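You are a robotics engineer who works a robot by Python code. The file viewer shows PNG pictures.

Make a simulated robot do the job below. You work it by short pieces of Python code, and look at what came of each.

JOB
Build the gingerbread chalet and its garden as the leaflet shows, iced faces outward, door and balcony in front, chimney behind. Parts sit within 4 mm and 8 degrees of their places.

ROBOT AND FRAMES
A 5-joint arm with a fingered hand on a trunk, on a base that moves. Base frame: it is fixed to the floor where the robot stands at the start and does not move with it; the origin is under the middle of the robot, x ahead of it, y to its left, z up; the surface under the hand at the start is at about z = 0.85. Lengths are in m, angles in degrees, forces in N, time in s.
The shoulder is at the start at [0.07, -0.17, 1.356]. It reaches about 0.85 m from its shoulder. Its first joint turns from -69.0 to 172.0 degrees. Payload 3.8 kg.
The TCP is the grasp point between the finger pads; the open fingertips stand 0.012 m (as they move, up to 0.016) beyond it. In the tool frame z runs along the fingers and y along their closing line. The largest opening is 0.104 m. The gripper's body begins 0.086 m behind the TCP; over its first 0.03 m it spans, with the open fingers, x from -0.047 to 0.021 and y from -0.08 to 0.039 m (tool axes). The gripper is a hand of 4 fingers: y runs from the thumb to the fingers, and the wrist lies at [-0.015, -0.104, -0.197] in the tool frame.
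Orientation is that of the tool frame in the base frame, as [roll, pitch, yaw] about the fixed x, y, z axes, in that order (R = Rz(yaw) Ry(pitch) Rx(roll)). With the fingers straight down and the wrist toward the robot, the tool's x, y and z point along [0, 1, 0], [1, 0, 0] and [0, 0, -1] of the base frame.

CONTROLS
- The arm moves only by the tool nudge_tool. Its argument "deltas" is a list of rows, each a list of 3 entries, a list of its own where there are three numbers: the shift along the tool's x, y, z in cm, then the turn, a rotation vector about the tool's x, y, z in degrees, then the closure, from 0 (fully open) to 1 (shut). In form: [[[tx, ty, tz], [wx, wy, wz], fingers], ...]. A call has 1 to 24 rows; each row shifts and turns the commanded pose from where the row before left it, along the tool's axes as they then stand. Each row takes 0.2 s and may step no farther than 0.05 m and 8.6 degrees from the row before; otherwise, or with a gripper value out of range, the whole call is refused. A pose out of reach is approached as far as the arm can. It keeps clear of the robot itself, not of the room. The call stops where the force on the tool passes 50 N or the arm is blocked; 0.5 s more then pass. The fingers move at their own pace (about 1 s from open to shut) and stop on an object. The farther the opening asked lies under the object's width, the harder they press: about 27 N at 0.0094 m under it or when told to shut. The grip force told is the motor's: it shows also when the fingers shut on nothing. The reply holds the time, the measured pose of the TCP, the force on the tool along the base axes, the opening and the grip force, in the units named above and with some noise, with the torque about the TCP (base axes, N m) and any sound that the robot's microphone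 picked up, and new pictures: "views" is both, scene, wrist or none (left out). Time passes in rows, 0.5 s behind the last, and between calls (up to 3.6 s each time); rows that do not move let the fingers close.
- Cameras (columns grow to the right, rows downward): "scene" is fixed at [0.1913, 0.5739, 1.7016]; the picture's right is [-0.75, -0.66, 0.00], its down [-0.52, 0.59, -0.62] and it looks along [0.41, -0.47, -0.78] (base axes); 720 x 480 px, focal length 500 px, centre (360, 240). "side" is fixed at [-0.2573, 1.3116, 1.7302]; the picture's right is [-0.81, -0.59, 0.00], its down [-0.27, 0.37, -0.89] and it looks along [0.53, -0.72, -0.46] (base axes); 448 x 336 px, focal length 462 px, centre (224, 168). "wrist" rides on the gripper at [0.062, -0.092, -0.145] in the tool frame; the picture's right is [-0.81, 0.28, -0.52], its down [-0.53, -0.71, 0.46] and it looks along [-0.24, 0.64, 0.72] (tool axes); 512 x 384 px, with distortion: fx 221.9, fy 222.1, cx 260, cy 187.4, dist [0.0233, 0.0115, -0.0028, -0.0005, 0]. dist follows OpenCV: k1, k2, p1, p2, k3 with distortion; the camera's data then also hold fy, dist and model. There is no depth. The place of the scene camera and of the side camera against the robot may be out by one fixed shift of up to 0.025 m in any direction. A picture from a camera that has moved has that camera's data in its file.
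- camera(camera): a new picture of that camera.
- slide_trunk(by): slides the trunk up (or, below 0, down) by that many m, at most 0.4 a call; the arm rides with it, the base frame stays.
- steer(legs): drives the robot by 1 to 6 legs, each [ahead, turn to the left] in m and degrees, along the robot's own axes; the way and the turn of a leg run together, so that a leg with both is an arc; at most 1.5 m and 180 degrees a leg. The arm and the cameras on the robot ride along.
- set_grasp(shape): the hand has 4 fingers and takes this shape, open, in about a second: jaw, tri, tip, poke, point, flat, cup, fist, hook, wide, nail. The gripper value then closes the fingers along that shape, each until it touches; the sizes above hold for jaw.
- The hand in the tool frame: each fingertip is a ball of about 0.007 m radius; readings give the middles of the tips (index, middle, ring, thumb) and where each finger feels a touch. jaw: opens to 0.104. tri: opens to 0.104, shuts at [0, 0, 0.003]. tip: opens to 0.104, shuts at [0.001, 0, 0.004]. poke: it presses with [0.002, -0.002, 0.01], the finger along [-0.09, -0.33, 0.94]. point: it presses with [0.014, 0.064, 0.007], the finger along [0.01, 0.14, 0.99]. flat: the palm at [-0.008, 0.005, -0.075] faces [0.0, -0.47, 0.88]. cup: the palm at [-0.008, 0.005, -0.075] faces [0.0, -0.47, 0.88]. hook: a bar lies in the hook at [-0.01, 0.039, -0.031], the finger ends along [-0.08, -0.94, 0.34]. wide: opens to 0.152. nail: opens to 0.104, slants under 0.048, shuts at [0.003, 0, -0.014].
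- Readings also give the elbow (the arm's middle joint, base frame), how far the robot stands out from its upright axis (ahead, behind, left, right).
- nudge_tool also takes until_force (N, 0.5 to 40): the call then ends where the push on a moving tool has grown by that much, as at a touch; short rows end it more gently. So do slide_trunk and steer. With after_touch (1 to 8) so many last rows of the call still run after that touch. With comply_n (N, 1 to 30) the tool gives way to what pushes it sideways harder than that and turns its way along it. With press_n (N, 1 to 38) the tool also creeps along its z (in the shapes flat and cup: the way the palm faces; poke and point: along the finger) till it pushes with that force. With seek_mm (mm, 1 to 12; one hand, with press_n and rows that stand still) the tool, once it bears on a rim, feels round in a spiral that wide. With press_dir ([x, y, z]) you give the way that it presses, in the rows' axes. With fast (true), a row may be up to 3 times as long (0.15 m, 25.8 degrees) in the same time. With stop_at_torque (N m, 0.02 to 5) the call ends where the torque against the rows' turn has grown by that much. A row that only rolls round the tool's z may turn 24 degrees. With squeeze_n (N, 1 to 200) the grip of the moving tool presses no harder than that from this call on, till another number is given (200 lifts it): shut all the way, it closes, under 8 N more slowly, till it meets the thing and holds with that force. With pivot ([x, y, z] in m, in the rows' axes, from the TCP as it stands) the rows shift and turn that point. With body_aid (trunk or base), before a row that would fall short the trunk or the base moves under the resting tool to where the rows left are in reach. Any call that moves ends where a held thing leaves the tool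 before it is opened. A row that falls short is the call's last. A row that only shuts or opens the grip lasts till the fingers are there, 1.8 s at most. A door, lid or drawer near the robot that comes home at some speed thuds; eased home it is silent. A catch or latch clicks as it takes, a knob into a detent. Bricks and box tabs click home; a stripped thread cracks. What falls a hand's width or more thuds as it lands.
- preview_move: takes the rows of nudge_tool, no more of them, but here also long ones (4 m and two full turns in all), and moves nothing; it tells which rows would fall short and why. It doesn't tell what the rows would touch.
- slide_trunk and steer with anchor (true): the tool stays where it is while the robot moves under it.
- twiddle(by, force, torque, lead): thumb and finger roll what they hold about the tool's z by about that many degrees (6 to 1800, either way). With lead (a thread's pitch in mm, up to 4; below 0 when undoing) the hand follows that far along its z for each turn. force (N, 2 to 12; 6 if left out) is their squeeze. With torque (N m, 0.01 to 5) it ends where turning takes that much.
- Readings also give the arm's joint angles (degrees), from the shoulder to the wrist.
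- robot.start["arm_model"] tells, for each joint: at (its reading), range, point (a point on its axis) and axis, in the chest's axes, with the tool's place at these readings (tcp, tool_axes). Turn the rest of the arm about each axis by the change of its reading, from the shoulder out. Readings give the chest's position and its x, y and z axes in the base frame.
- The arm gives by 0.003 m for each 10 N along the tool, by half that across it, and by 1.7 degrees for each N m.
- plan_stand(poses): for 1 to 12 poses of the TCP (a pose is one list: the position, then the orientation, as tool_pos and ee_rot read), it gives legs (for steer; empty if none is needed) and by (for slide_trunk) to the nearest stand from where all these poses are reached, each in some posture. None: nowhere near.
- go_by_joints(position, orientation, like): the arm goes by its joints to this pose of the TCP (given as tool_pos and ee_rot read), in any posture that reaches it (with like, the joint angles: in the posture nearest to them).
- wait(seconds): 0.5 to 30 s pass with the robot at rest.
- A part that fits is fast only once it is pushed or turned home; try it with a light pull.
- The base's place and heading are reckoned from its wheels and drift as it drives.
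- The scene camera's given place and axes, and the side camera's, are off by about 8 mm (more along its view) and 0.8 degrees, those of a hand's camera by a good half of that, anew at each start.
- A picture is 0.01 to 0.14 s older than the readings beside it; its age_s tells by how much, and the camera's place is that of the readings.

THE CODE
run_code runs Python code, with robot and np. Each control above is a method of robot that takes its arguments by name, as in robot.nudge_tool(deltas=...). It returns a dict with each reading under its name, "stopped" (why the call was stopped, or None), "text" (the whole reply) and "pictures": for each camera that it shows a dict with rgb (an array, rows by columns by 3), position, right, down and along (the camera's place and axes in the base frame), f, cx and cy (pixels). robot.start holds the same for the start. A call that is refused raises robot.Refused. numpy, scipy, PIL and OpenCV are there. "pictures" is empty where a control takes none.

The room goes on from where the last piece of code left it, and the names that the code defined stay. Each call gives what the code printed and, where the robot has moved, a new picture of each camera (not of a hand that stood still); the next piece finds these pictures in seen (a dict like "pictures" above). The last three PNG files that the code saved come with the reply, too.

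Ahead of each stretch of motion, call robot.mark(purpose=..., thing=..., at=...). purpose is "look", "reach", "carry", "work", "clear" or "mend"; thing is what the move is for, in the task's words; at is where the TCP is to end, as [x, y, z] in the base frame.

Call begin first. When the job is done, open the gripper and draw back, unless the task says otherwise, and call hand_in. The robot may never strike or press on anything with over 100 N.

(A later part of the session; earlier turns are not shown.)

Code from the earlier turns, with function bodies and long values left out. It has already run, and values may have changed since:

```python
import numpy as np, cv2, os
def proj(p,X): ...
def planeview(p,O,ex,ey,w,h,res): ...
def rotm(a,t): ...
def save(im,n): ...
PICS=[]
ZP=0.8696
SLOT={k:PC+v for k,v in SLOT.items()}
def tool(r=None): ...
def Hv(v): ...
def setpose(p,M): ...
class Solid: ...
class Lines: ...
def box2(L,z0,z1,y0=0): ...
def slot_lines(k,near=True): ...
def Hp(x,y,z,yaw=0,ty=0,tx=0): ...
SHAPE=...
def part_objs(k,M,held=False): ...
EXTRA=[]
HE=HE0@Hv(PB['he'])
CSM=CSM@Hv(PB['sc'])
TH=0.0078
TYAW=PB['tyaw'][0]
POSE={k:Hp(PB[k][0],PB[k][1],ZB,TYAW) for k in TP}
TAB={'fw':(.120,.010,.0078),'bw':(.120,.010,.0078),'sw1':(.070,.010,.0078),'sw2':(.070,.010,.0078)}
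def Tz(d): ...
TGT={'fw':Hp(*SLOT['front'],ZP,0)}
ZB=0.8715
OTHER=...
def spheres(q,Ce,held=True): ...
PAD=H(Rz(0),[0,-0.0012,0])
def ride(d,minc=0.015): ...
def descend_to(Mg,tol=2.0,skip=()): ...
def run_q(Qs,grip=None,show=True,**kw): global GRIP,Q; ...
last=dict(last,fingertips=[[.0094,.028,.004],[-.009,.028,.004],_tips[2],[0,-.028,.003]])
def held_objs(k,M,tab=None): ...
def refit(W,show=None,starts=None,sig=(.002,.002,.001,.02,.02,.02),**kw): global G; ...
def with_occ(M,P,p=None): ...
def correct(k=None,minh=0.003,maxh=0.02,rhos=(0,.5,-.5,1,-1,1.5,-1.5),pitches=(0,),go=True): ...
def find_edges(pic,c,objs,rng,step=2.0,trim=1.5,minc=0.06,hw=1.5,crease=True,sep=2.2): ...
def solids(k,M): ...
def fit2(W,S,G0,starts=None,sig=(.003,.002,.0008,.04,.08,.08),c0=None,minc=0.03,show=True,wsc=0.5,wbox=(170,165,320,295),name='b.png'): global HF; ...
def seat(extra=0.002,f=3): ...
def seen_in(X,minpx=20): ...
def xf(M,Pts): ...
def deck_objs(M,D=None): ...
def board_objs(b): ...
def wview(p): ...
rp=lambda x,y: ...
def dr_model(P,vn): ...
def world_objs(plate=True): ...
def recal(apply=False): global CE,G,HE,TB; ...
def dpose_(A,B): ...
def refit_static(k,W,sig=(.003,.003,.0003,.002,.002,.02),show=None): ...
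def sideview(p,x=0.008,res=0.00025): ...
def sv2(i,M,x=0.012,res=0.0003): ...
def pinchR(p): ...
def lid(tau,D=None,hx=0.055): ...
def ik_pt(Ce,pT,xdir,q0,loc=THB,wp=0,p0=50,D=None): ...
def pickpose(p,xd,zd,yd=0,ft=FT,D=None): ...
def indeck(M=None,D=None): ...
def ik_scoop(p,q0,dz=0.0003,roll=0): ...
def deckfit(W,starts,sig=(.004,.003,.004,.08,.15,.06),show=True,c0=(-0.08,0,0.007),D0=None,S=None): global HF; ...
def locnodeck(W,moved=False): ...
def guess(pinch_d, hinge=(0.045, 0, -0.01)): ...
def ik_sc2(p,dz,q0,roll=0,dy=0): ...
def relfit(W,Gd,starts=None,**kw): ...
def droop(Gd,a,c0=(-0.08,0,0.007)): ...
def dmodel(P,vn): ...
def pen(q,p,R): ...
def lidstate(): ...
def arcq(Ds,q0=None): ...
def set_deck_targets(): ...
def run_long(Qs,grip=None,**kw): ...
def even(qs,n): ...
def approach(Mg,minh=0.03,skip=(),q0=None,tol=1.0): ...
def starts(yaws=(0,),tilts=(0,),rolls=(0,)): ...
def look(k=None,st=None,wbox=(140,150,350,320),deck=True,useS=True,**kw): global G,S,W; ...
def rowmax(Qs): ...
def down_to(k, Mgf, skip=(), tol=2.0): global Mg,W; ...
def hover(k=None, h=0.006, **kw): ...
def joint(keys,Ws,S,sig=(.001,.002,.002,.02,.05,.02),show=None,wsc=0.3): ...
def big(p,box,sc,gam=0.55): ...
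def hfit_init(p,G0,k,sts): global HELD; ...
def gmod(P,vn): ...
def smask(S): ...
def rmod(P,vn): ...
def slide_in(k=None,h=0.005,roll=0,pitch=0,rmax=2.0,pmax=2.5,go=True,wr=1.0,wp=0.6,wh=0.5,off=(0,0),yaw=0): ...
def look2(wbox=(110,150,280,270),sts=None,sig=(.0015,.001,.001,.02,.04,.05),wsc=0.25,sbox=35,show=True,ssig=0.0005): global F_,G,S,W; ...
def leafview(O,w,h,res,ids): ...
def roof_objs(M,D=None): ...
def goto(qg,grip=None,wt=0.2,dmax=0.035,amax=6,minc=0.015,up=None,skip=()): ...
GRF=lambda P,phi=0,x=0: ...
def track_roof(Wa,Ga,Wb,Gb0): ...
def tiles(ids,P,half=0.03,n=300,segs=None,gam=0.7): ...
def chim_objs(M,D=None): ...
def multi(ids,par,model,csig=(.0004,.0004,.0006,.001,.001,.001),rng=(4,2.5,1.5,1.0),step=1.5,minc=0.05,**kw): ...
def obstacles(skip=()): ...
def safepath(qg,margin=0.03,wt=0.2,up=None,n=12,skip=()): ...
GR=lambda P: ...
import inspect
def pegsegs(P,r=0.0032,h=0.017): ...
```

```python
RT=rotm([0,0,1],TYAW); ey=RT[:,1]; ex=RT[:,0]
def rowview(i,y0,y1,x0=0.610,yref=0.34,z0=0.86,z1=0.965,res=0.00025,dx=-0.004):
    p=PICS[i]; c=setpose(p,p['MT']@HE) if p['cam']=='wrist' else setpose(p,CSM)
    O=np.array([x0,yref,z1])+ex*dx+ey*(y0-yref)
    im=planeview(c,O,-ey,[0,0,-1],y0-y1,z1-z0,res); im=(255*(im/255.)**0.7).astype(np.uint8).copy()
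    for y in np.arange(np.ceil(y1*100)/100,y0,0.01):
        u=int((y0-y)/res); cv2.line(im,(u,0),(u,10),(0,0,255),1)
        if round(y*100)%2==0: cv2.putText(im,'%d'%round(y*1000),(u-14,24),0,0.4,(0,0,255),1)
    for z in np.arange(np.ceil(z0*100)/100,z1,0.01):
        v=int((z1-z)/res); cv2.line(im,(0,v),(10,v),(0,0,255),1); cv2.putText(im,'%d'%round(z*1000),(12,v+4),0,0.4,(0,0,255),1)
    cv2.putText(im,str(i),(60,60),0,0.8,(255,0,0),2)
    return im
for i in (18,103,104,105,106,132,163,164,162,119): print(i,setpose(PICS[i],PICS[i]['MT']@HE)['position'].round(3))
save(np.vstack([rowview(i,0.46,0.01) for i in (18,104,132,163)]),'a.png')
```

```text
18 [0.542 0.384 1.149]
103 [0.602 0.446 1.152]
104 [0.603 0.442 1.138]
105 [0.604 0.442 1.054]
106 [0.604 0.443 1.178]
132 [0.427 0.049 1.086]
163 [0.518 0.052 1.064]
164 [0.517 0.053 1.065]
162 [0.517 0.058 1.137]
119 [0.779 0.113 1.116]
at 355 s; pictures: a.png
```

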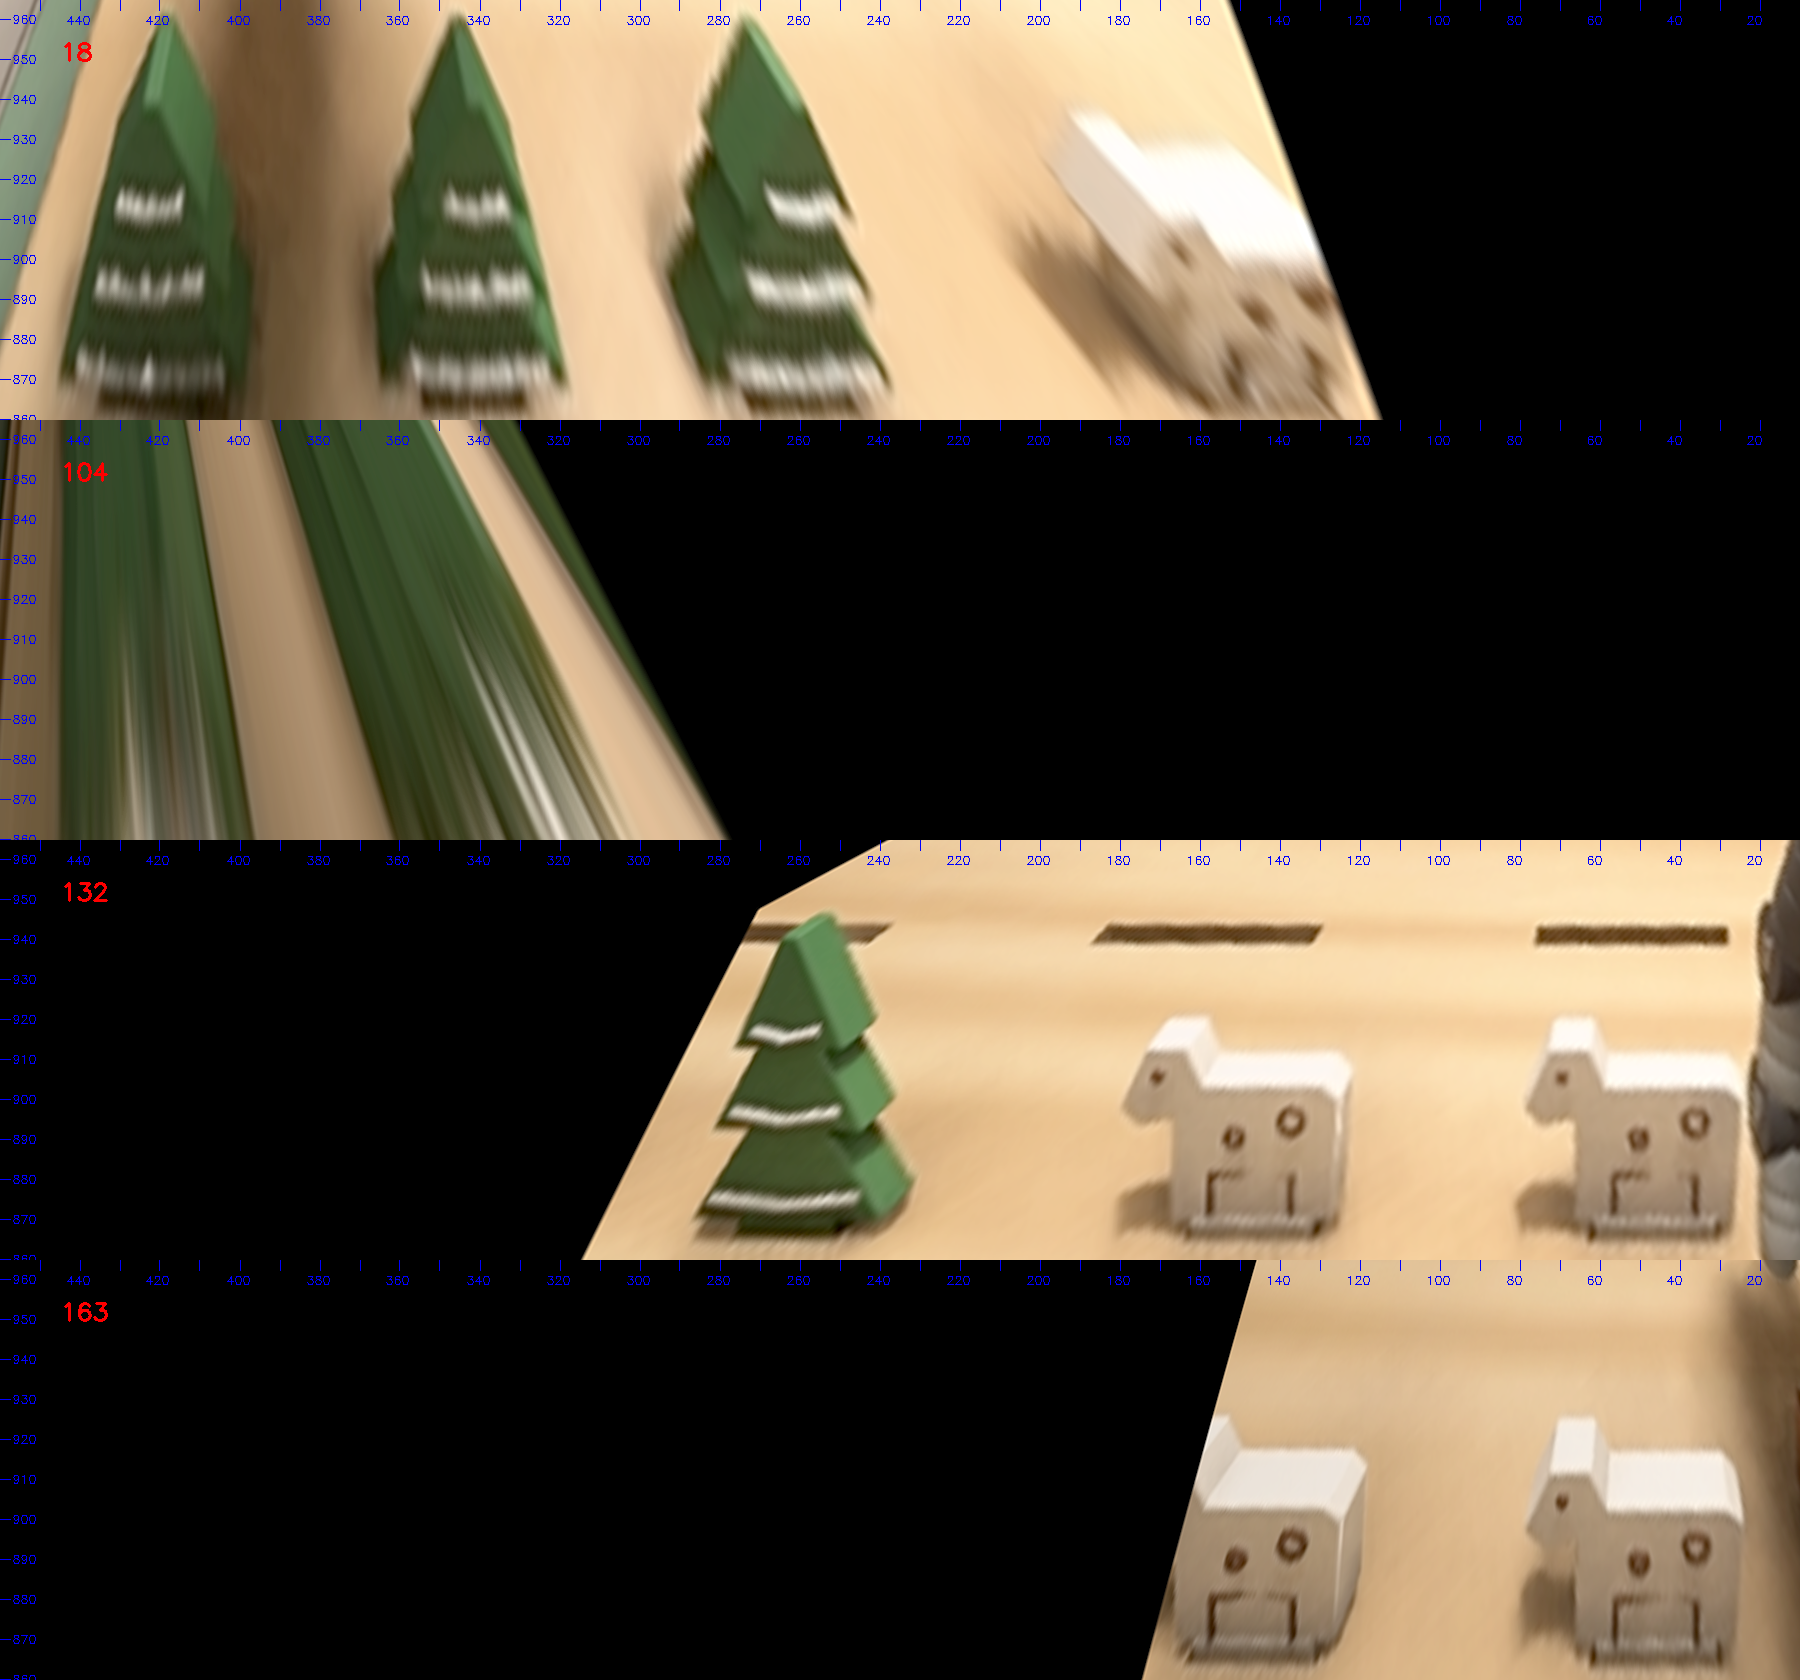

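```python
def tree_poly(d):
    w1,t1,w2,t2,w3,t3,z1,z2,z3=d; tb=0.012
    T=lambda w,b,t,za,zb:[(-w,za),(-b,za),(b,za),(w,za),(t,zb),(-t,zb)]
    return [T(w1,tb,t1,0,z1),T(w2,t1,t2,z1,z2),T(w3,t2,t3,z2,z3)],[(1,4),(1,4),(1,)]
def sheep_poly(d):
    b,h,c,y1,z1,y2,z2,y3,z3,y4,y5,y6,zc=d
    return [[(-b,0),(-0.015,0),(0.015,0),(b,0),(b,zc),(y6,h),(-b+c,h),(-b,h-c)],[(b,zc),(y1,z1),(y2,z2),(y3,z3),(y4,z3),(y6,h)]],[(1,4),(5,)]
SKIP={}
def multi_objs(polys,sk,M,name=''):
    o=[]
    for poly,s_ in zip(polys,sk):
        n=len(poly); P=np.array(poly); col=[2*n+i for i in range(n) if abs((P[i]-P[i-1])[0]*(P[(i+1)%n]-P[i])[1]-(P[i]-P[i-1])[1]*(P[(i+1)%n]-P[i])[0])<1e-9]
        o.append(Solid(poly,-TH/2,TH/2,M,skip=tuple(s_)+tuple(n+i for i in s_)+tuple(col),name=name))
    return o
TD0=np.array([.023,.012,.017,.0075,.0125,.002,.021,.042,.070]); SD0=np.array([.021,.031,.003,.028,.023,.033,.027,.026,.041,.018,0,.014,.024])
s_=multi_objs(*tree_poly(TD0),np.eye(4))[0]; print(s_.Ed.tolist(),s_.n)
P0={'tr1':Hp(0.6125,0.421,ZB,TYAW),'tr2':Hp(0.610,0.342,ZB,TYAW),'tr3':Hp(0.608,0.264,ZB,TYAW),'sh1':Hp(0.6045,0.146,ZB,TYAW),'sh2':Hp(0.6015,0.0455,ZB,TYAW)}
psig=[.004,.003,.001,.01,.02,.01]
par={k:(np.zeros(6),psig) for k in ('tr1','tr2','tr3')}; par['d']=(np.zeros(9),[.002]*9)
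F=multi([18,103,104,105,106,131,132,133,134,136],par,lambda P,vn:[s_ for k in ('tr1','tr2','tr3') for s_ in multi_objs(*tree_poly(TD0+P['d']),P0[k]@Hv(P[k]))],rng=(5,3,2,1.5,1.0))
FT=F; print(((TD0+F.P['d'])*1000).round(1))
def showat(F,vn,P,half,n=480,gam=0.7):
    c=F.views[vn][1](F.P); u=proj(c,P)[0].round().astype(int); r=int(half*c['f']/((P-c['position'])@c['along'])*1.1)
    return cv2.resize(F.show(vn,(u[0]-r,u[1]-r,u[0]+r,u[1]+r),n/(2*r),gam=gam),(n,n))
save(np.vstack([np.hstack([showat(F,v,P0[k][:3,3]+[0,0,.035],0.045) for v,k in row]) for row in ([('18','tr1'),('18','tr3'),('105','tr1'),('104','tr2')],[('132','tr3'),('131','tr3'),('18','tr2'),('136','tr3')])]),'a.png')
```

```text
[[0, 1], [1, 2], [2, 3], [3, 4], [4, 5], [5, 0], [6, 7], [7, 8], [8, 9], [9, 10], [10, 11], [11, 6], [0, 6], [1, 7], [2, 8], [3, 9], [4, 10], [5, 11]] 6
tr1 [-0.8  0.9 -0.3  0.9 -0.5 -3.7] sd [0.2 0.2 0.3 1.  0.8 1.7]
tr2 [-0.6 -0.3 -0.7 -0.1 -1.5 -1. ] sd [0.2 0.2 0.3 1.2 0.8 2. ]
tr3 [-1.2 -2.4 -0.6  2.6  1.5 -1.3] sd [0.2 0.2 0.2 1.2 1.  1.6]
d [ 1.  -1.8  1.7  0.5  1.1 -0.1  1.6  0.7  0.3] sd [0.  0.1 0.  0.1 0.  0.  0.1 0.1 0.1]
[0.17, 0.14, 0.14, 0.16, 0.15, 0.14, 0.12, 0.11, 0.14, 0.16]
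[24.  10.2 18.7  8.  13.6  1.9 22.6 42.7 70.3]
at 355 s; pictures: a.png
```

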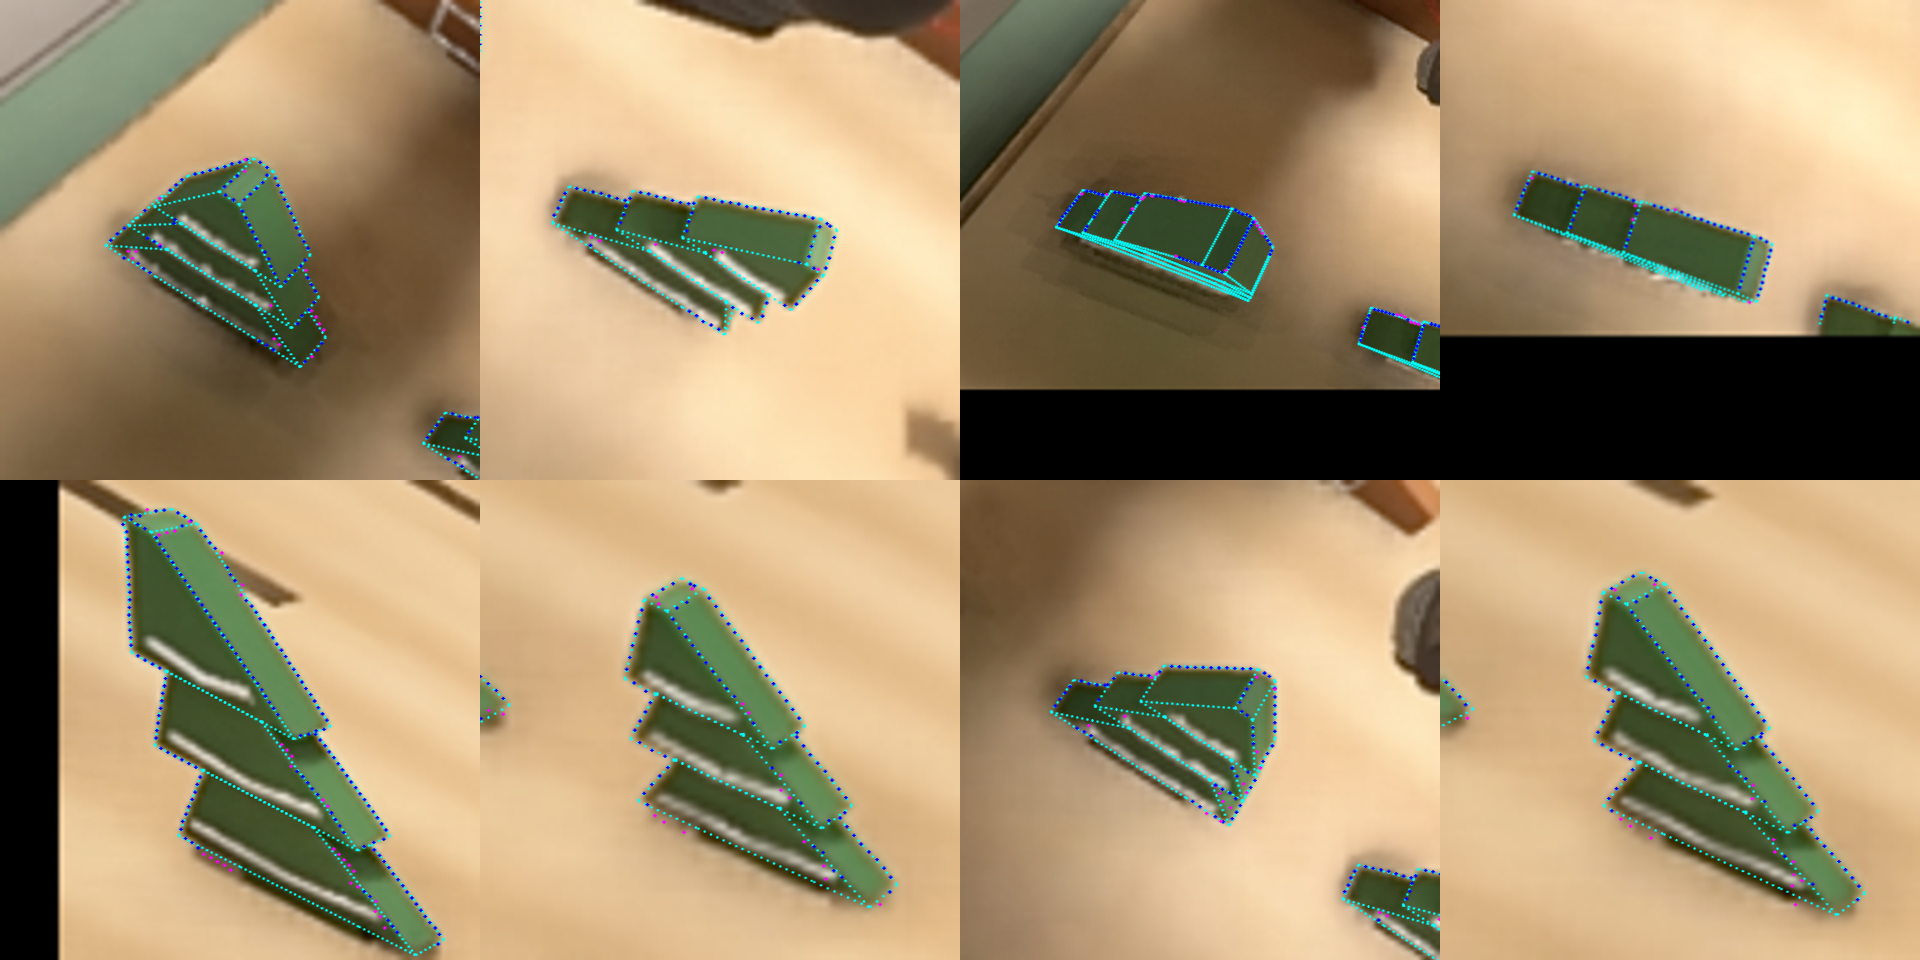

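```python
TD=TD0+FT.P['d']; PT={k:P0[k]@Hv(FT.P[k]*[1,1,1,0,0,1]) for k in ('tr1','tr2','tr3')}
par={k:(np.zeros(6),psig) for k in ('sh1','sh2')}; par['d']=(np.zeros(13),[.0015]*13)
F=multi([18,118,119,131,132,133,134,136,162,163,164,166],par,lambda P,vn:[s_ for k in ('sh1','sh2') for s_ in multi_objs(*sheep_poly(SD0+P['d']),P0[k]@Hv(P[k]))],rng=(4,3,2,1.5,1.0),minc=0.03)
FS=F; print(((SD0+F.P['d'])*1000).round(1))
save(np.vstack([np.hstack([showat(F,v,P0[k][:3,3]+[0,0,.02],0.04,gam=1.3) for v,k in row]) for row in ([('132','sh1'),('132','sh2'),('163','sh1'),('163','sh2')],[('119','sh1'),('119','sh2'),('162','sh2'),('18','sh1')])]),'a.png')
for k in ('fe1','fe2','fe3','fe4'):
    X=xf(POSE[k],np.array([[0,y,z] for y in(-.025,0,.025) for z in(0,.02)])); print(k,[(i,float(d)) for i,o,d in seen_in(X) if o>0.8 and d<0.36])
```

```text
sh1 [-1.1  0.1 -4.5  5.9 -4.  -4.7] sd [0.2 0.1 0.3 1.7 1.3 0.9]
sh2 [-1.5  0.4 -4.   2.6 -6.6 -6.1] sd [0.2 0.1 0.3 1.8 1.6 1. ]
d [-0.8  6.8 -0.5  0.2  4.5  0.3  4.7  0.7  5.6 -1.5  0.  -0.9  5.4] sd [0.  0.1 0.  0.2 0.1 0.1 0.2 0.1 0.1 0.1 1.5 0.1 0.2]
[0.22, 0.19, 0.19, 0.11, 0.16, 0.16, 0.18, 0.38, 0.13, 0.16, 0.18, 0.14]
[20.2 37.8  2.5 28.2 27.5 33.3 31.7 26.7 46.6 16.5  0.  13.1 29.4]
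fe1 [(18, 0.18)]
fe2 [(18, 0.19)]
fe3 [(51, 0.35)]
fe4 [(46, 0.35), (48, 0.34), (51, 0.3), (118, 0.35), (119, 0.35), (131, 0.28), (132, 0.2), (133, 0.2), (134, 0.2), (136, 0.27)]
at 355 s; pictures: a.png
```

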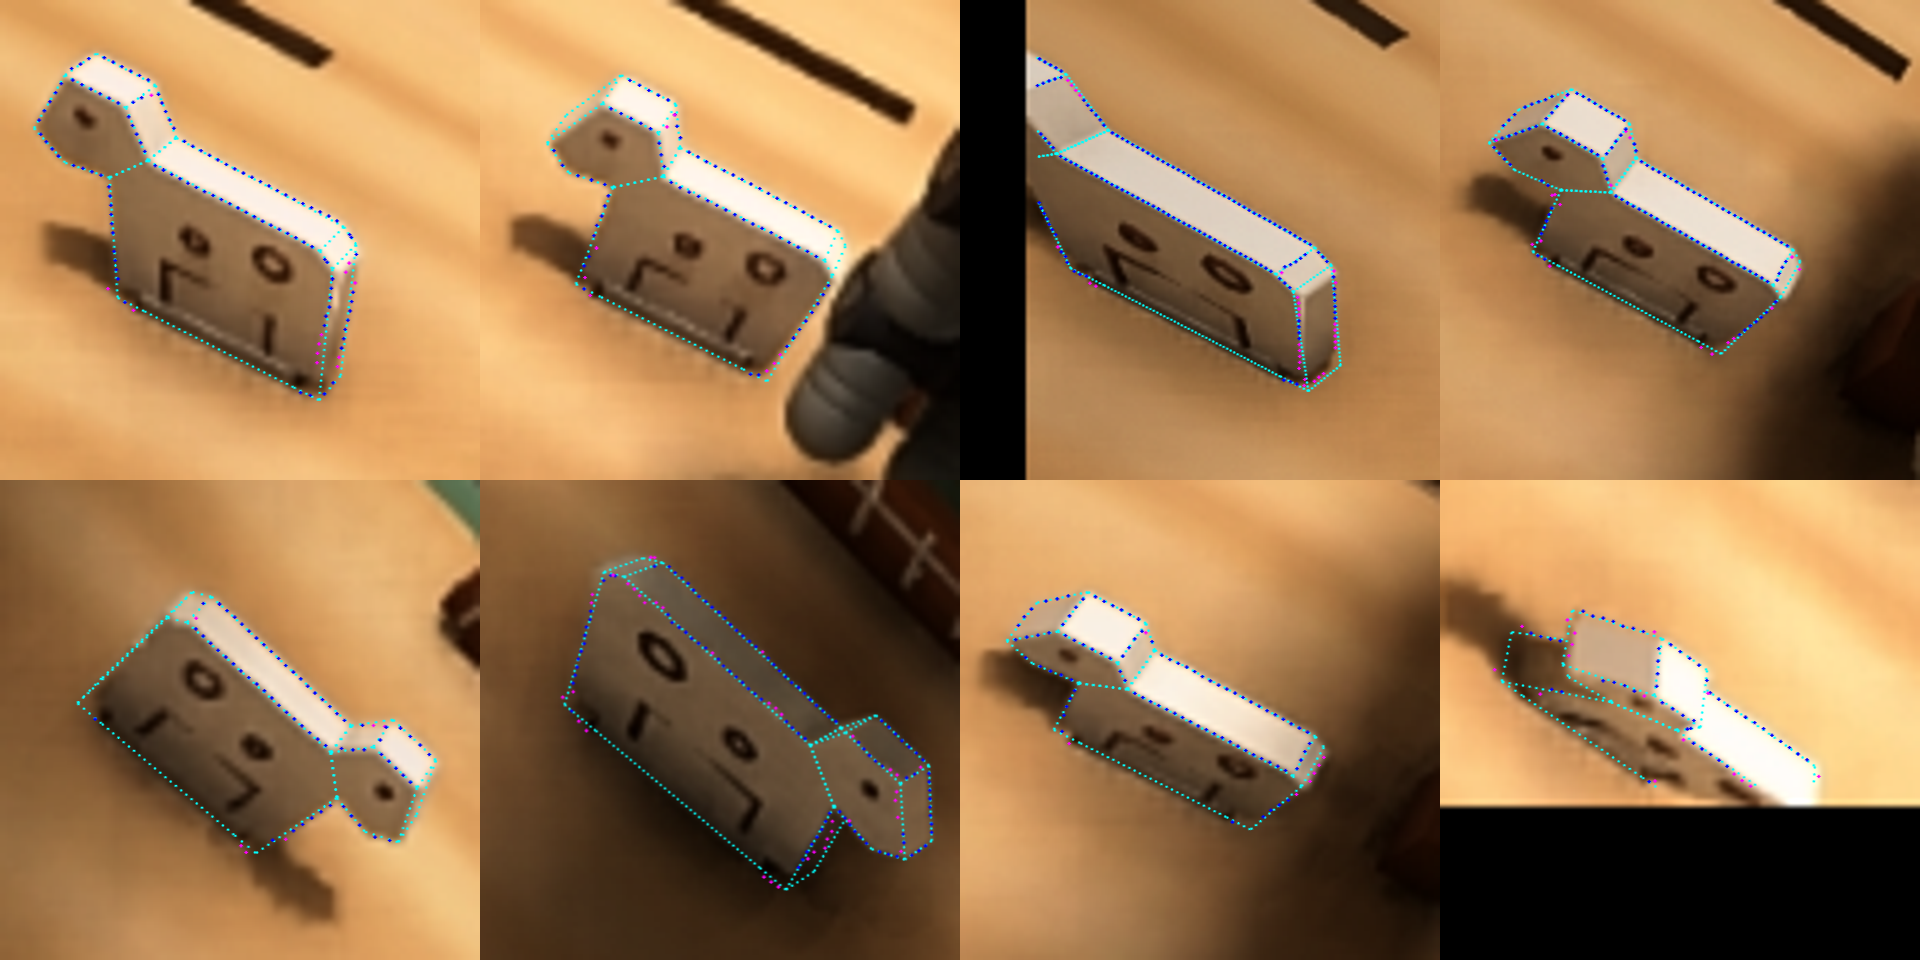

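```python
def sheep_poly(d):
    b,h,c,y1,z1,y2,z2,y3,z3,y4,y5,y6,zc=d
    return [[(-b,0),(b,0),(b,zc),(y6,h),(-b+c,h),(-b,h-c)],[(b,zc),(y1,z1),(y2,z2),(y3,z3),(y4,z3),(y6,h)]],[(0,2),(5,)]
SD0=np.array([20.2,33.8,2.5,28.2,23.5,33.3,27.7,26.7,42.6,16.5,0,13.1,25.4])/1000
for k in ('sh1','sh2'): P0[k]=P0[k]@Hv(FS.P[k]*[1,1,0,0,0,1])@Tz(-0.0005)
par={k:(np.zeros(6),[.002,.002,.0002,.004,.015,.01]) for k in ('sh1','sh2')}; par['d']=(np.zeros(13),[.001]*13)
F=multi([18,118,119,131,132,133,134,136,162,163,164,166],par,lambda P,vn:[s_ for k in ('sh1','sh2') for s_ in multi_objs(*sheep_poly(SD0+P['d']),P0[k]@Hv(P[k]))],rng=(2,1.5,1.0),minc=0.03)
FS=F; SD=SD0+F.P['d']; print((SD*1000).round(1))
PT.update({k:P0[k]@Hv(FS.P[k]*[1,1,1,0,0,1]) for k in ('sh1','sh2')})
save(np.vstack([rowview(132,0.25,0.14,0.5247,0.1959,0.855,0.915,0.000125),rowview(131,0.25,0.14,0.5247,0.1959,0.855,0.915,0.000125)]),'a.png')
save(tiles([132,131,119,51],POSE['fe4'][:3,3]+[0,0,.01],0.04,480),'b.png')
save(tiles([18],POSE['fe1'][:3,3]+[0,-0.04,.01],0.08,900),'c.png')
```

```text
sh1 [ 0.2  0.1 -0.2  4.1 -6.1 -0.6] sd [0.1 0.1 0.1 1.7 1.6 0.9]
sh2 [  0.3  -0.1   0.3   1.8 -10.8  -0.3] sd [0.2 0.1 0.1 1.7 2.2 1. ]
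d [ 0.1 -0.6  0.1  0.2 -0.7  0.  -0.6  0.  -0.6  0.   0.  -0.  -0.6] sd [0.  0.2 0.  0.2 0.2 0.1 0.2 0.1 0.2 0.1 1.  0.1 0.2]
[0.24, 0.16, 0.18, 0.1, 0.14, 0.14, 0.16, 0.31, 0.13, 0.15, 0.16, 0.14]
[20.3 33.2  2.6 28.4 22.8 33.3 27.1 26.7 42.  16.5  0.  13.1 24.8]
at 355 s; pictures: a.png, b.png, c.png
```

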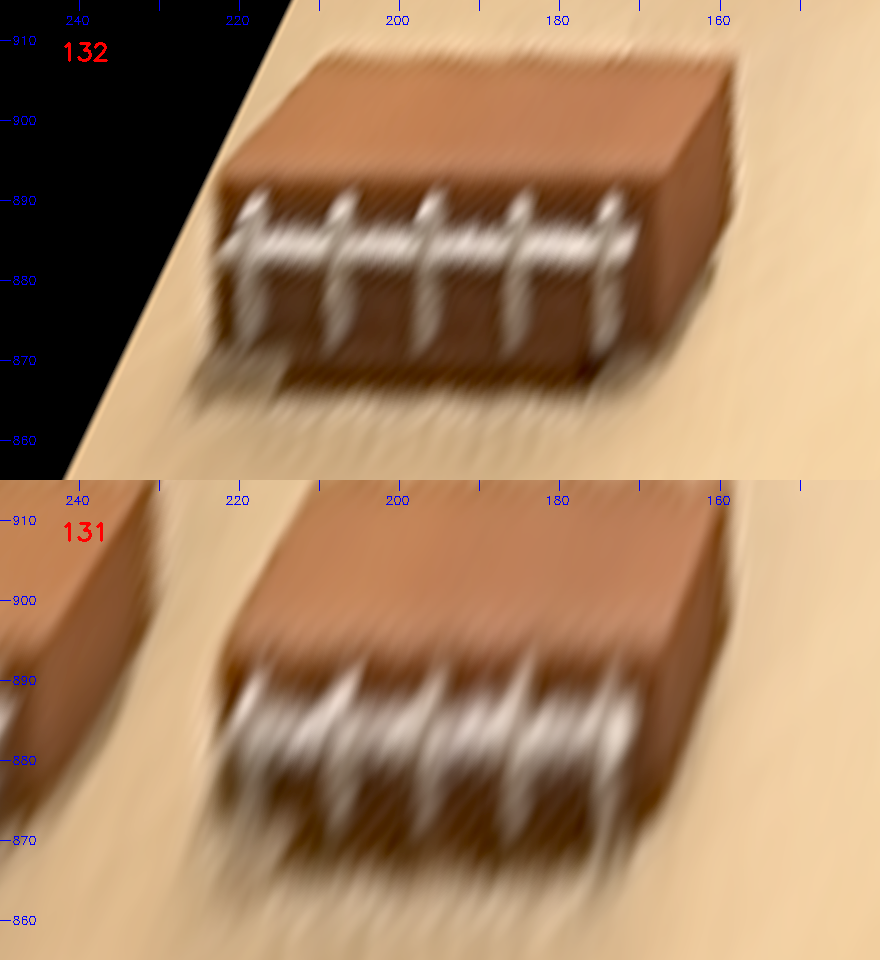

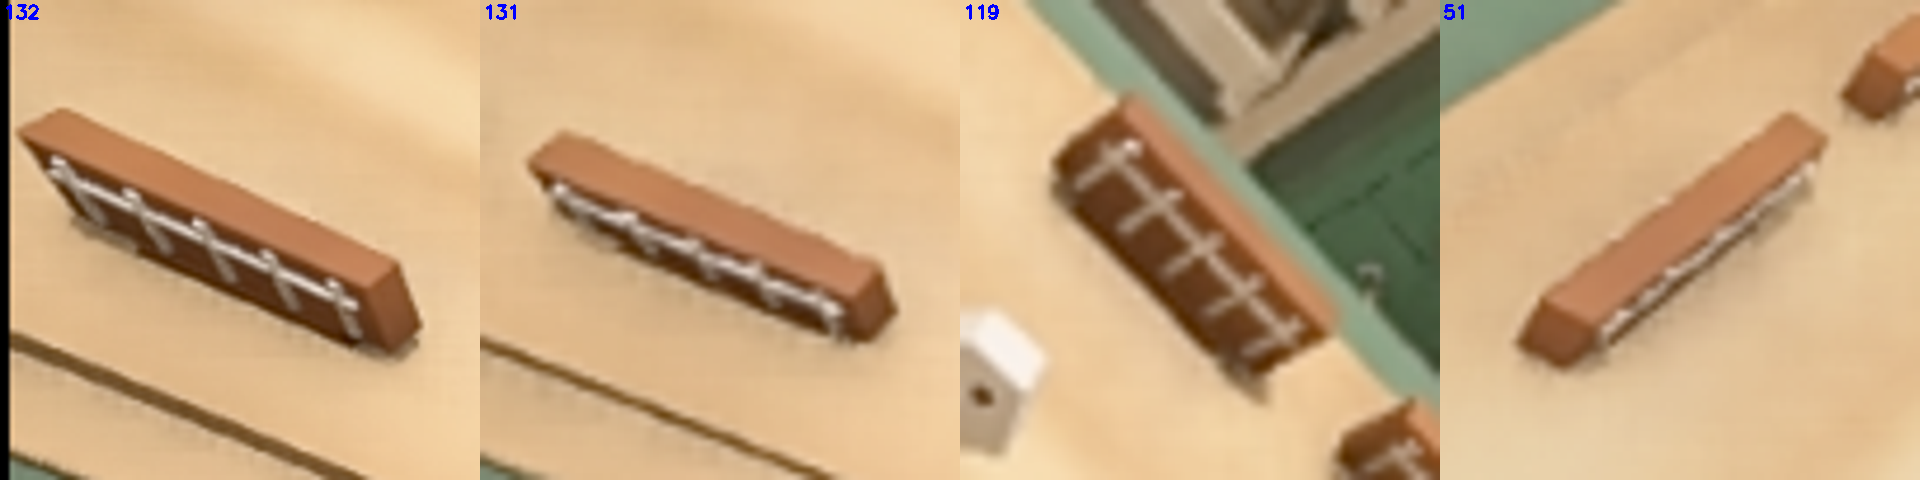

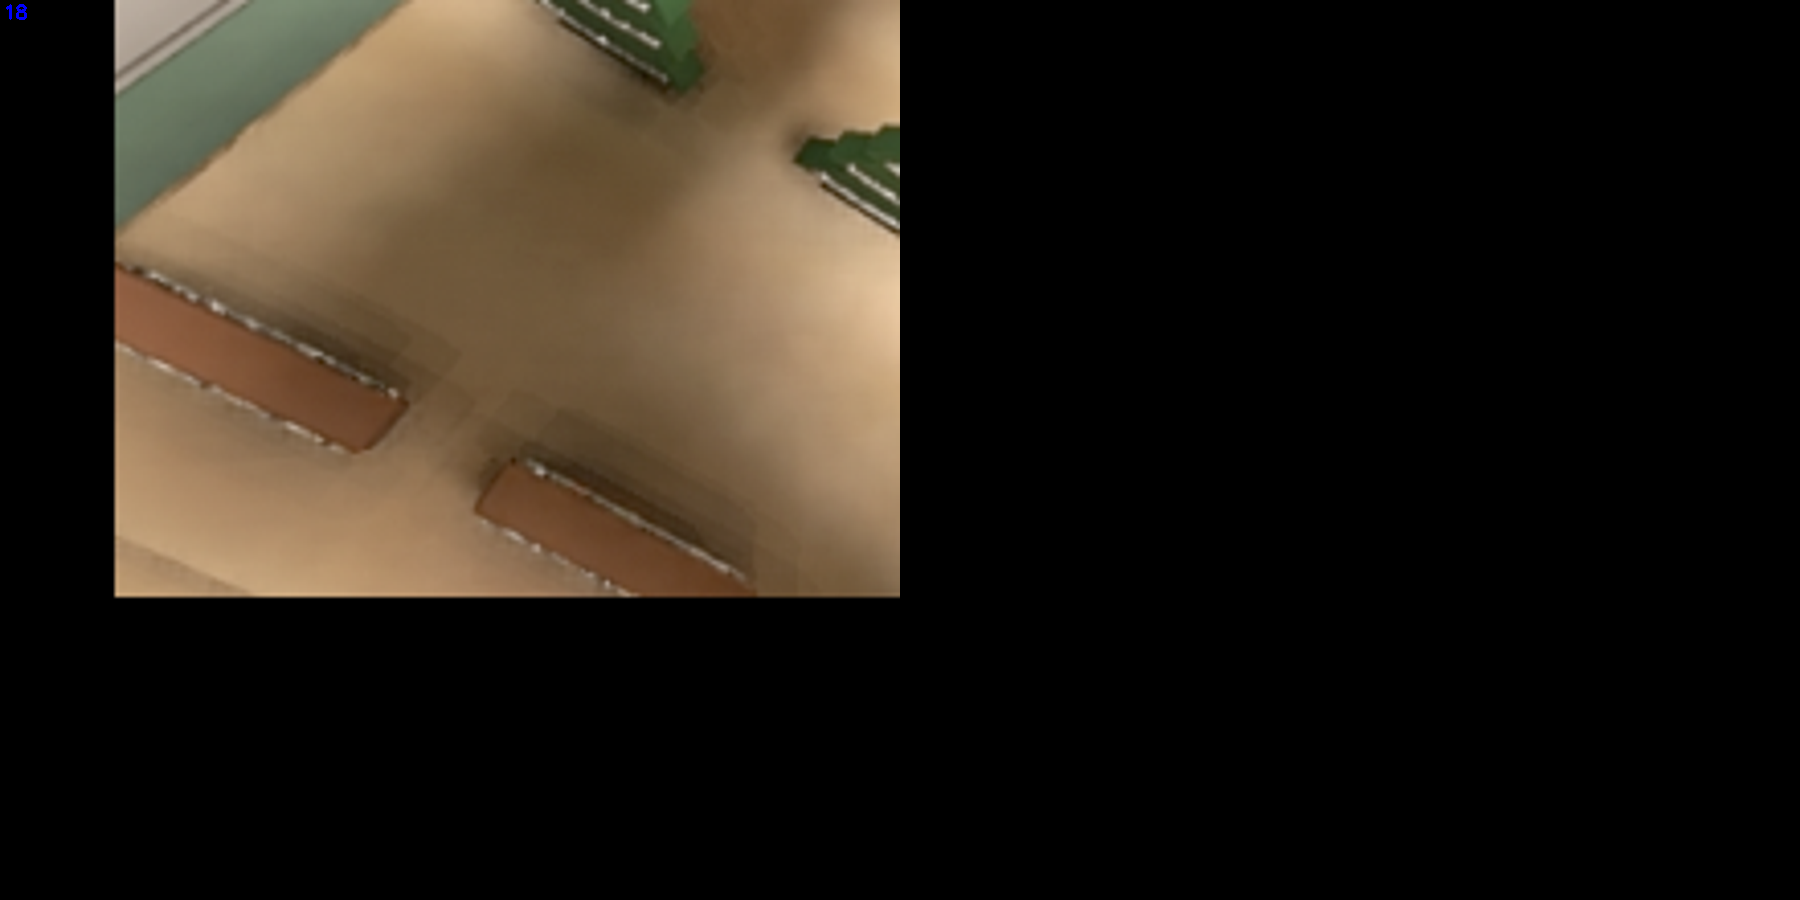

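```python
print(TGT['fw'].round(4),ZP,{k:SLOT[k] for k in ('t1','t2','t3','s1','s2','f1','f2','f3','f4')})
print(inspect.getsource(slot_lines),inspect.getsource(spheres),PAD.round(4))
par={k:(np.zeros(6),[.002,.002,.0002,.004,.015,.01]) for k in ('fe1','fe2','fe3','fe4')}; par['d']=(np.zeros(2),[.001]*2)
F=multi([18,46,48,51,118,119,131,132,133,134,136,161],par,lambda P,vn:[Solid(box2(.056+P['d'][0],0,.021+P['d'][1]),-TH/2,TH/2,POSE[k]@Tz(-0.0005)@Hv(P[k]),skip=(0,4)) for k in ('fe1','fe2','fe3','fe4')],rng=(2,1.5,1.0),minc=0.03)
```

```text
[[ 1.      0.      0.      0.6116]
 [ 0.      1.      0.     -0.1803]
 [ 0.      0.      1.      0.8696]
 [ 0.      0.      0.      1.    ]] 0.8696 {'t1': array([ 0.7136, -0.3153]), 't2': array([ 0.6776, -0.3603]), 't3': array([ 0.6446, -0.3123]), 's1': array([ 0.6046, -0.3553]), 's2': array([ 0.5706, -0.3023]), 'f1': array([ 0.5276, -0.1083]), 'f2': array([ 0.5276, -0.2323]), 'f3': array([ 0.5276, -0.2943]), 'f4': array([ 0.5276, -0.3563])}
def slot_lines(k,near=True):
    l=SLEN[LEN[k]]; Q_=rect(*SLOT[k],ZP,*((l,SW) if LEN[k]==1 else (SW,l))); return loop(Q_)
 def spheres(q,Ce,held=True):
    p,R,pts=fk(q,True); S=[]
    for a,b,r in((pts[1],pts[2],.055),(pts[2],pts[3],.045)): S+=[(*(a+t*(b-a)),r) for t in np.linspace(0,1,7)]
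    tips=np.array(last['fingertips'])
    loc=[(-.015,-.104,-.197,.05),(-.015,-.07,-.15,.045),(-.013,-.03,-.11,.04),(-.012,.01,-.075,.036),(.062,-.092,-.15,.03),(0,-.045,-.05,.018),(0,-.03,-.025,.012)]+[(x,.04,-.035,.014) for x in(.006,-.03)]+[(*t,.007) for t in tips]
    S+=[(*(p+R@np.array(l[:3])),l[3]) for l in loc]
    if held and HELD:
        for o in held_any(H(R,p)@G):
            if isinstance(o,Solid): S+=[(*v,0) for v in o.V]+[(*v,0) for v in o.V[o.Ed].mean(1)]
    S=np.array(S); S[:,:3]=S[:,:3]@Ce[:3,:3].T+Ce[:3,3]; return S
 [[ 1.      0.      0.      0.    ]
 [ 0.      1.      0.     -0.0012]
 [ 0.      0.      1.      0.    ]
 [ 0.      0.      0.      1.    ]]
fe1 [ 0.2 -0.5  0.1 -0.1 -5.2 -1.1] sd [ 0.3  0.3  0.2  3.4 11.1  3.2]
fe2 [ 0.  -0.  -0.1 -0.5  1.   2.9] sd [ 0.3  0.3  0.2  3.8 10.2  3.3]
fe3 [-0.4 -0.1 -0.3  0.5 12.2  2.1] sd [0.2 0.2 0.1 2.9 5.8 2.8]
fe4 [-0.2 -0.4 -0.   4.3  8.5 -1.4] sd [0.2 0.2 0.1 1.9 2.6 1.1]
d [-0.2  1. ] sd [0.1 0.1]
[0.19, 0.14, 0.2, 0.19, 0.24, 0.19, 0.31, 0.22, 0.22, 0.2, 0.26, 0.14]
at 355 s; pictures: none, as the robot has not moved
```

```python
FF=F
for k in ('fe1','fe2','fe3','fe4'):
    POSE[k]=POSE[k]@Tz(-0.0005)@Hv(FF.P[k]*[1,1,0,0,0,1]); SHAPE[k]=[box2(0.0558,0,0.022)]; SKIP[k]=[(0,)]; TAB[k]=(0.036,0.0119,0.0078)
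for k in ('tr1','tr2','tr3'): SHAPE[k],SKIP[k]=tree_poly(TD); POSE[k]=PT[k]; TAB[k]=(0.024,0.0119,0.0078)
for k in ('sh1','sh2'): SHAPE[k],SKIP[k]=sheep_poly(SD); POSE[k]=PT[k]; TAB[k]=(0.030,0.0119,0.0078)
OTHER.pop('tr'); OTHER.pop('sh'); OTHER.pop('peg')
_part0,_held0=part_objs,held_objs
def part_objs(k,M,held=False):
    if k not in SKIP: return _part0(k,M,held)
    sk=[tuple(s_) for s_ in SKIP[k]]
    if k.startswith('tr'): sk[0]=(0,1,2,4)
    return multi_objs(SHAPE[k],sk,M,k)
def held_objs(k,M,tab=None):
    if k not in SKIP: return _held0(k,M,tab)
    tl,td,tt=tab if tab is not None else TAB[k]; o=multi_objs(SHAPE[k],SKIP[k],M,k)
    t=Solid(box2(tl,-td,0),-tt/2,tt/2,M,skip=(2,6,10,11),name='tab')
    if k.startswith('tr'): return o+[t]
    L=SHAPE[k][0][1][0]; sh=[[(M@np.array([x,y,0,1]))[:3] for y in yy] for x in(-TH/2,TH/2) for yy in((-L,-tl/2),(tl/2,L))]
    return o+[t,Lines(sh)]
for k,(M,h) in obstacles().items(): print(k,(M[:3,3]-h).round(3),(M[:3,3]+h).round(3))
```

```text
table [ 0.45 -0.66  0.  ] [1.07 0.5  0.87]
leaflet [ 0.688 -0.162  0.984] [1.118 0.148 0.992]
fw [ 0.608 -0.25   0.87 ] [ 0.616 -0.111  0.929]
bw [ 0.71 -0.25  0.87] [ 0.718 -0.111  0.929]
sw1 [ 0.659 -0.291  0.87 ] [ 0.667 -0.202  0.929]
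sw2 [ 0.659 -0.159  0.87 ] [ 0.667 -0.07   0.929]
fe1 [0.528 0.401 0.871] [0.536 0.457 0.893]
fe2 [0.525 0.324 0.871] [0.533 0.379 0.893]
fe3 [0.523 0.246 0.871] [0.531 0.302 0.893]
fe4 [0.521 0.168 0.871] [0.528 0.223 0.893]
rail [ 0.574 -0.239  0.944] [ 0.582 -0.118  0.965]
deck [ 0.568 -0.254  0.929] [ 0.722 -0.105  0.944]
tr1 [0.608 0.398 0.871] [0.616 0.446 0.941]
tr2 [0.605 0.318 0.871] [0.613 0.366 0.941]
tr3 [0.603 0.238 0.871] [0.611 0.286 0.941]
sh1 [0.6   0.126 0.871] [0.608 0.18  0.913]
sh2 [0.597 0.026 0.871] [0.604 0.079 0.913]
slab1 [ 0.59  -0.192  0.952] [ 0.734 -0.091  0.984]
slab-1 [ 0.589 -0.269  0.952] [ 0.733 -0.168  0.984]
bar [ 0.589 -0.191  0.998] [ 0.733 -0.169  1.014]
at 355 s; pictures: none, as the robot has not moved
```

```python
for i,p in enumerate(PICS):
    if p['cam']!='wrist':
        r=p['rd']; M=tool(r); v=M[:3,:3].T@(M[:3,3]-np.array(p['position'])); d=np.linalg.norm(v)
        print(i,p['cam'],r.get('shape'),r['finger_gap'],(v/d).round(2),round(d,2))
```

```text
2 scene jaw 0.1035 [-0.81  0.28  0.52] 1.11
3 side jaw 0.1035 [-0.86  0.4   0.32] 1.9
45 scene tri 0.0001 [-0.21 -0.65  0.73] 1.13
47 scene tri 0.0001 [-0.26 -0.63  0.73] 1.13
49 scene tri 0.0001 [-0.26 -0.63  0.73] 1.14
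59 scene tri 0.0 [-0.45 -0.65  0.62] 1.18
62 scene tri 0.0006 [-0.47 -0.59  0.66] 1.22
65 scene tri 0.0016 [-0.45 -0.59  0.67] 1.23
68 side wide 0.148 [-0.54 -0.74  0.41] 1.94
69 scene wide 0.148 [-0.48 -0.63  0.62] 1.16
81 scene wide 0.148 [-0.7   0.44  0.56] 1.47
94 scene tri 0.0142 [-0.48 -0.2   0.85] 1.31
95 side tri 0.0142 [-0.5  -0.34  0.79] 2.14
98 scene tri 0.0114 [0.7 0.4 0.6] 1.1
101 scene tri 0.0267 [0.65 0.41 0.64] 1.14
108 scene tri 0.001 [-0.64  0.47  0.62] 1.09
110 scene tri 0.001 [-0.63  0.47  0.62] 1.11
112 scene tri 0.001 [-0.61  0.48  0.63] 1.12
115 scene tri 0.0014 [-0.62  0.47  0.63] 1.13
123 scene tri 0.0009 [-0.41  0.48  0.77] 1.15
125 scene tri 0.0009 [-0.38  0.5   0.78] 1.17
128 scene tri 0.0013 [-0.38  0.49  0.78] 1.18
130 scene tri 0.0404 [-0.42  0.51  0.75] 1.14
138 scene tri 0.0038 [-0.83  0.32  0.46] 1.13
140 scene tri 0.0038 [-0.82  0.32  0.48] 1.16
143 scene tri 0.0043 [-0.81  0.32  0.49] 1.17
145 scene tri 0.0119 [-0.83  0.34  0.43] 1.11
152 scene tri 0.0178 [-0.68  0.53  0.51] 1.38
153 side tri 0.0178 [-0.71  0.62  0.33] 2.17
156 scene tri 0.017 [-0.47 -0.66  0.59] 1.14
158 scene tri 0.0177 [-0.45 -0.65  0.61] 1.15
160 scene tri 0.0427 [-0.47 -0.68  0.57] 1.11
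169 scene tri 0.0167 [-0.69  0.46  0.56] 1.13
171 scene tri 0.0167 [-0.69  0.46  0.56] 1.13
173 scene tri 0.0167 [-0.69  0.45  0.57] 1.14
175 scene tri 0.0167 [-0.68  0.46  0.57] 1.14
178 scene tri 0.0174 [-0.68  0.45  0.58] 1.16
at 355 s; pictures: none, as the robot has not moved
```

```python
def wristnear(i):
    js=[j for j,p in enumerate(PICS) if p['cam']=='wrist' and 'MT' in p and p['rd'] is PICS[i]['rd']]
    return PICS[js[-1]]['MT'] if js else None
def handview(i,sph=None,res=0.00028,w=0.135,h=0.135):
    p=PICS[i]; c=setpose(p,CSM); M=wristnear(i); v=M[:3,3]-c['position']; v/=np.linalg.norm(v); dn=M[:3,2]-v*(v@M[:3,2]); dn/=np.linalg.norm(dn); rt=np.cross(dn,v)
    O=M[:3,3]-rt*w/2-dn*(h-0.02); im=planeview(c,O,rt,dn,w,h,res); im=(255*(im/255.)**0.55).astype(np.uint8).copy()
    def uv(X):
        X=xf(M,np.atleast_2d(X)); d=X-c['position']; t=((O-c['position'])@v)/(d@v); Y=c['position']+d*t[:,None]-O; return np.c_[Y@rt,Y@dn]/res
    for a,col in zip(np.eye(3),[(255,0,0),(0,255,0),(0,0,255)]):
        P=uv(np.array([[0,0,0],a*0.02])).astype(int); cv2.line(im,tuple(P[0]),tuple(P[1]),col,1)
    for s_ in (sph if sph is not None else [(*t,0.007) for t in p['rd']['fingertips']]):
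        P=uv(np.array(s_[:3]))[0].astype(int); cv2.circle(im,tuple(P),int(s_[3]/res),(0,255,255),1,cv2.LINE_AA)
    cv2.putText(im,str(i),(3,18),0,0.6,(0,0,255),2); return im
ids=[i for i in (47,49,59,62,65,98,108,112,115,123,128,138,140,143) if wristnear(i) is not None]; print(ids,[PICS[i]['rd']['fingertips'] for i in ids[-2:]])
ims=[handview(i) for i in ids]
while len(ims)%4: ims.append(ims[0]*0)
save(np.vstack([np.hstack(ims[j:j+4]) for j in range(0,len(ims),4)]),'a.png')
```

```text
[47, 49, 59, 62, 65, 98, 108, 112, 115, 123, 128, 138, 140, 143] [[[0.0082, 0.0068, 0.0037], [-0.0086, 0.0068, 0.0037], [-0.0247, -0.0038, -0.0649], [0.0, -0.012, 0.0036]], [[0.0082, 0.0068, 0.0037], [-0.0086, 0.0068, 0.0037], [-0.0247, -0.0038, -0.0649], [0.0, -0.012, 0.0036]]]
at 355 s; pictures: a.png
```

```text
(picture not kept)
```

```python
def hand_sph(tips=None,dense=True):
    t=np.array(last['fingertips'] if tips is None else tips)*1000; oi=t[0][1]-7; om=t[1][1]-7; ot=t[3][1]+11; S=[]
    ch=[[(15,26,-79,9),(15,27+.62*oi,-41,9),(12,20+.85*oi,-16,8),(*t[0],7)],
        [(-14,31,-79,9),(-11.5,35+.62*om,-29,9),(-10,23+.85*om,-8,8),(*t[1],7)],
        [(-36,27,-82,9),(-31,22,-35,8.5),(-27,-4,-48,8),(*t[2],7)],
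        [(0,-33,-90,14),(-1,-32+.55*ot,-49,11),(0,-23+.8*ot,-20,8.5),(*t[3],7)]]
    ch+=[[(x,y,-88,13),(-15+(x+12)*.8,-45,-140,22)] for x,y in((11,23),(-12,27),(-34,24))]
    for c in ch:
        for a,b in zip(c[:-1],c[1:]): S+=list(np.linspace(a,b,7 if dense else 2))
    return np.array(S)/1000
ims=[handview(i,hand_sph(PICS[i]['rd']['fingertips'],False)) for i in (47,59,65,108,123,138,140,143)]
save(np.vstack([np.hstack(ims[j:j+4]) for j in range(0,len(ims),4)]),'a.png')
```

```text
at 355 s; pictures: a.png
```

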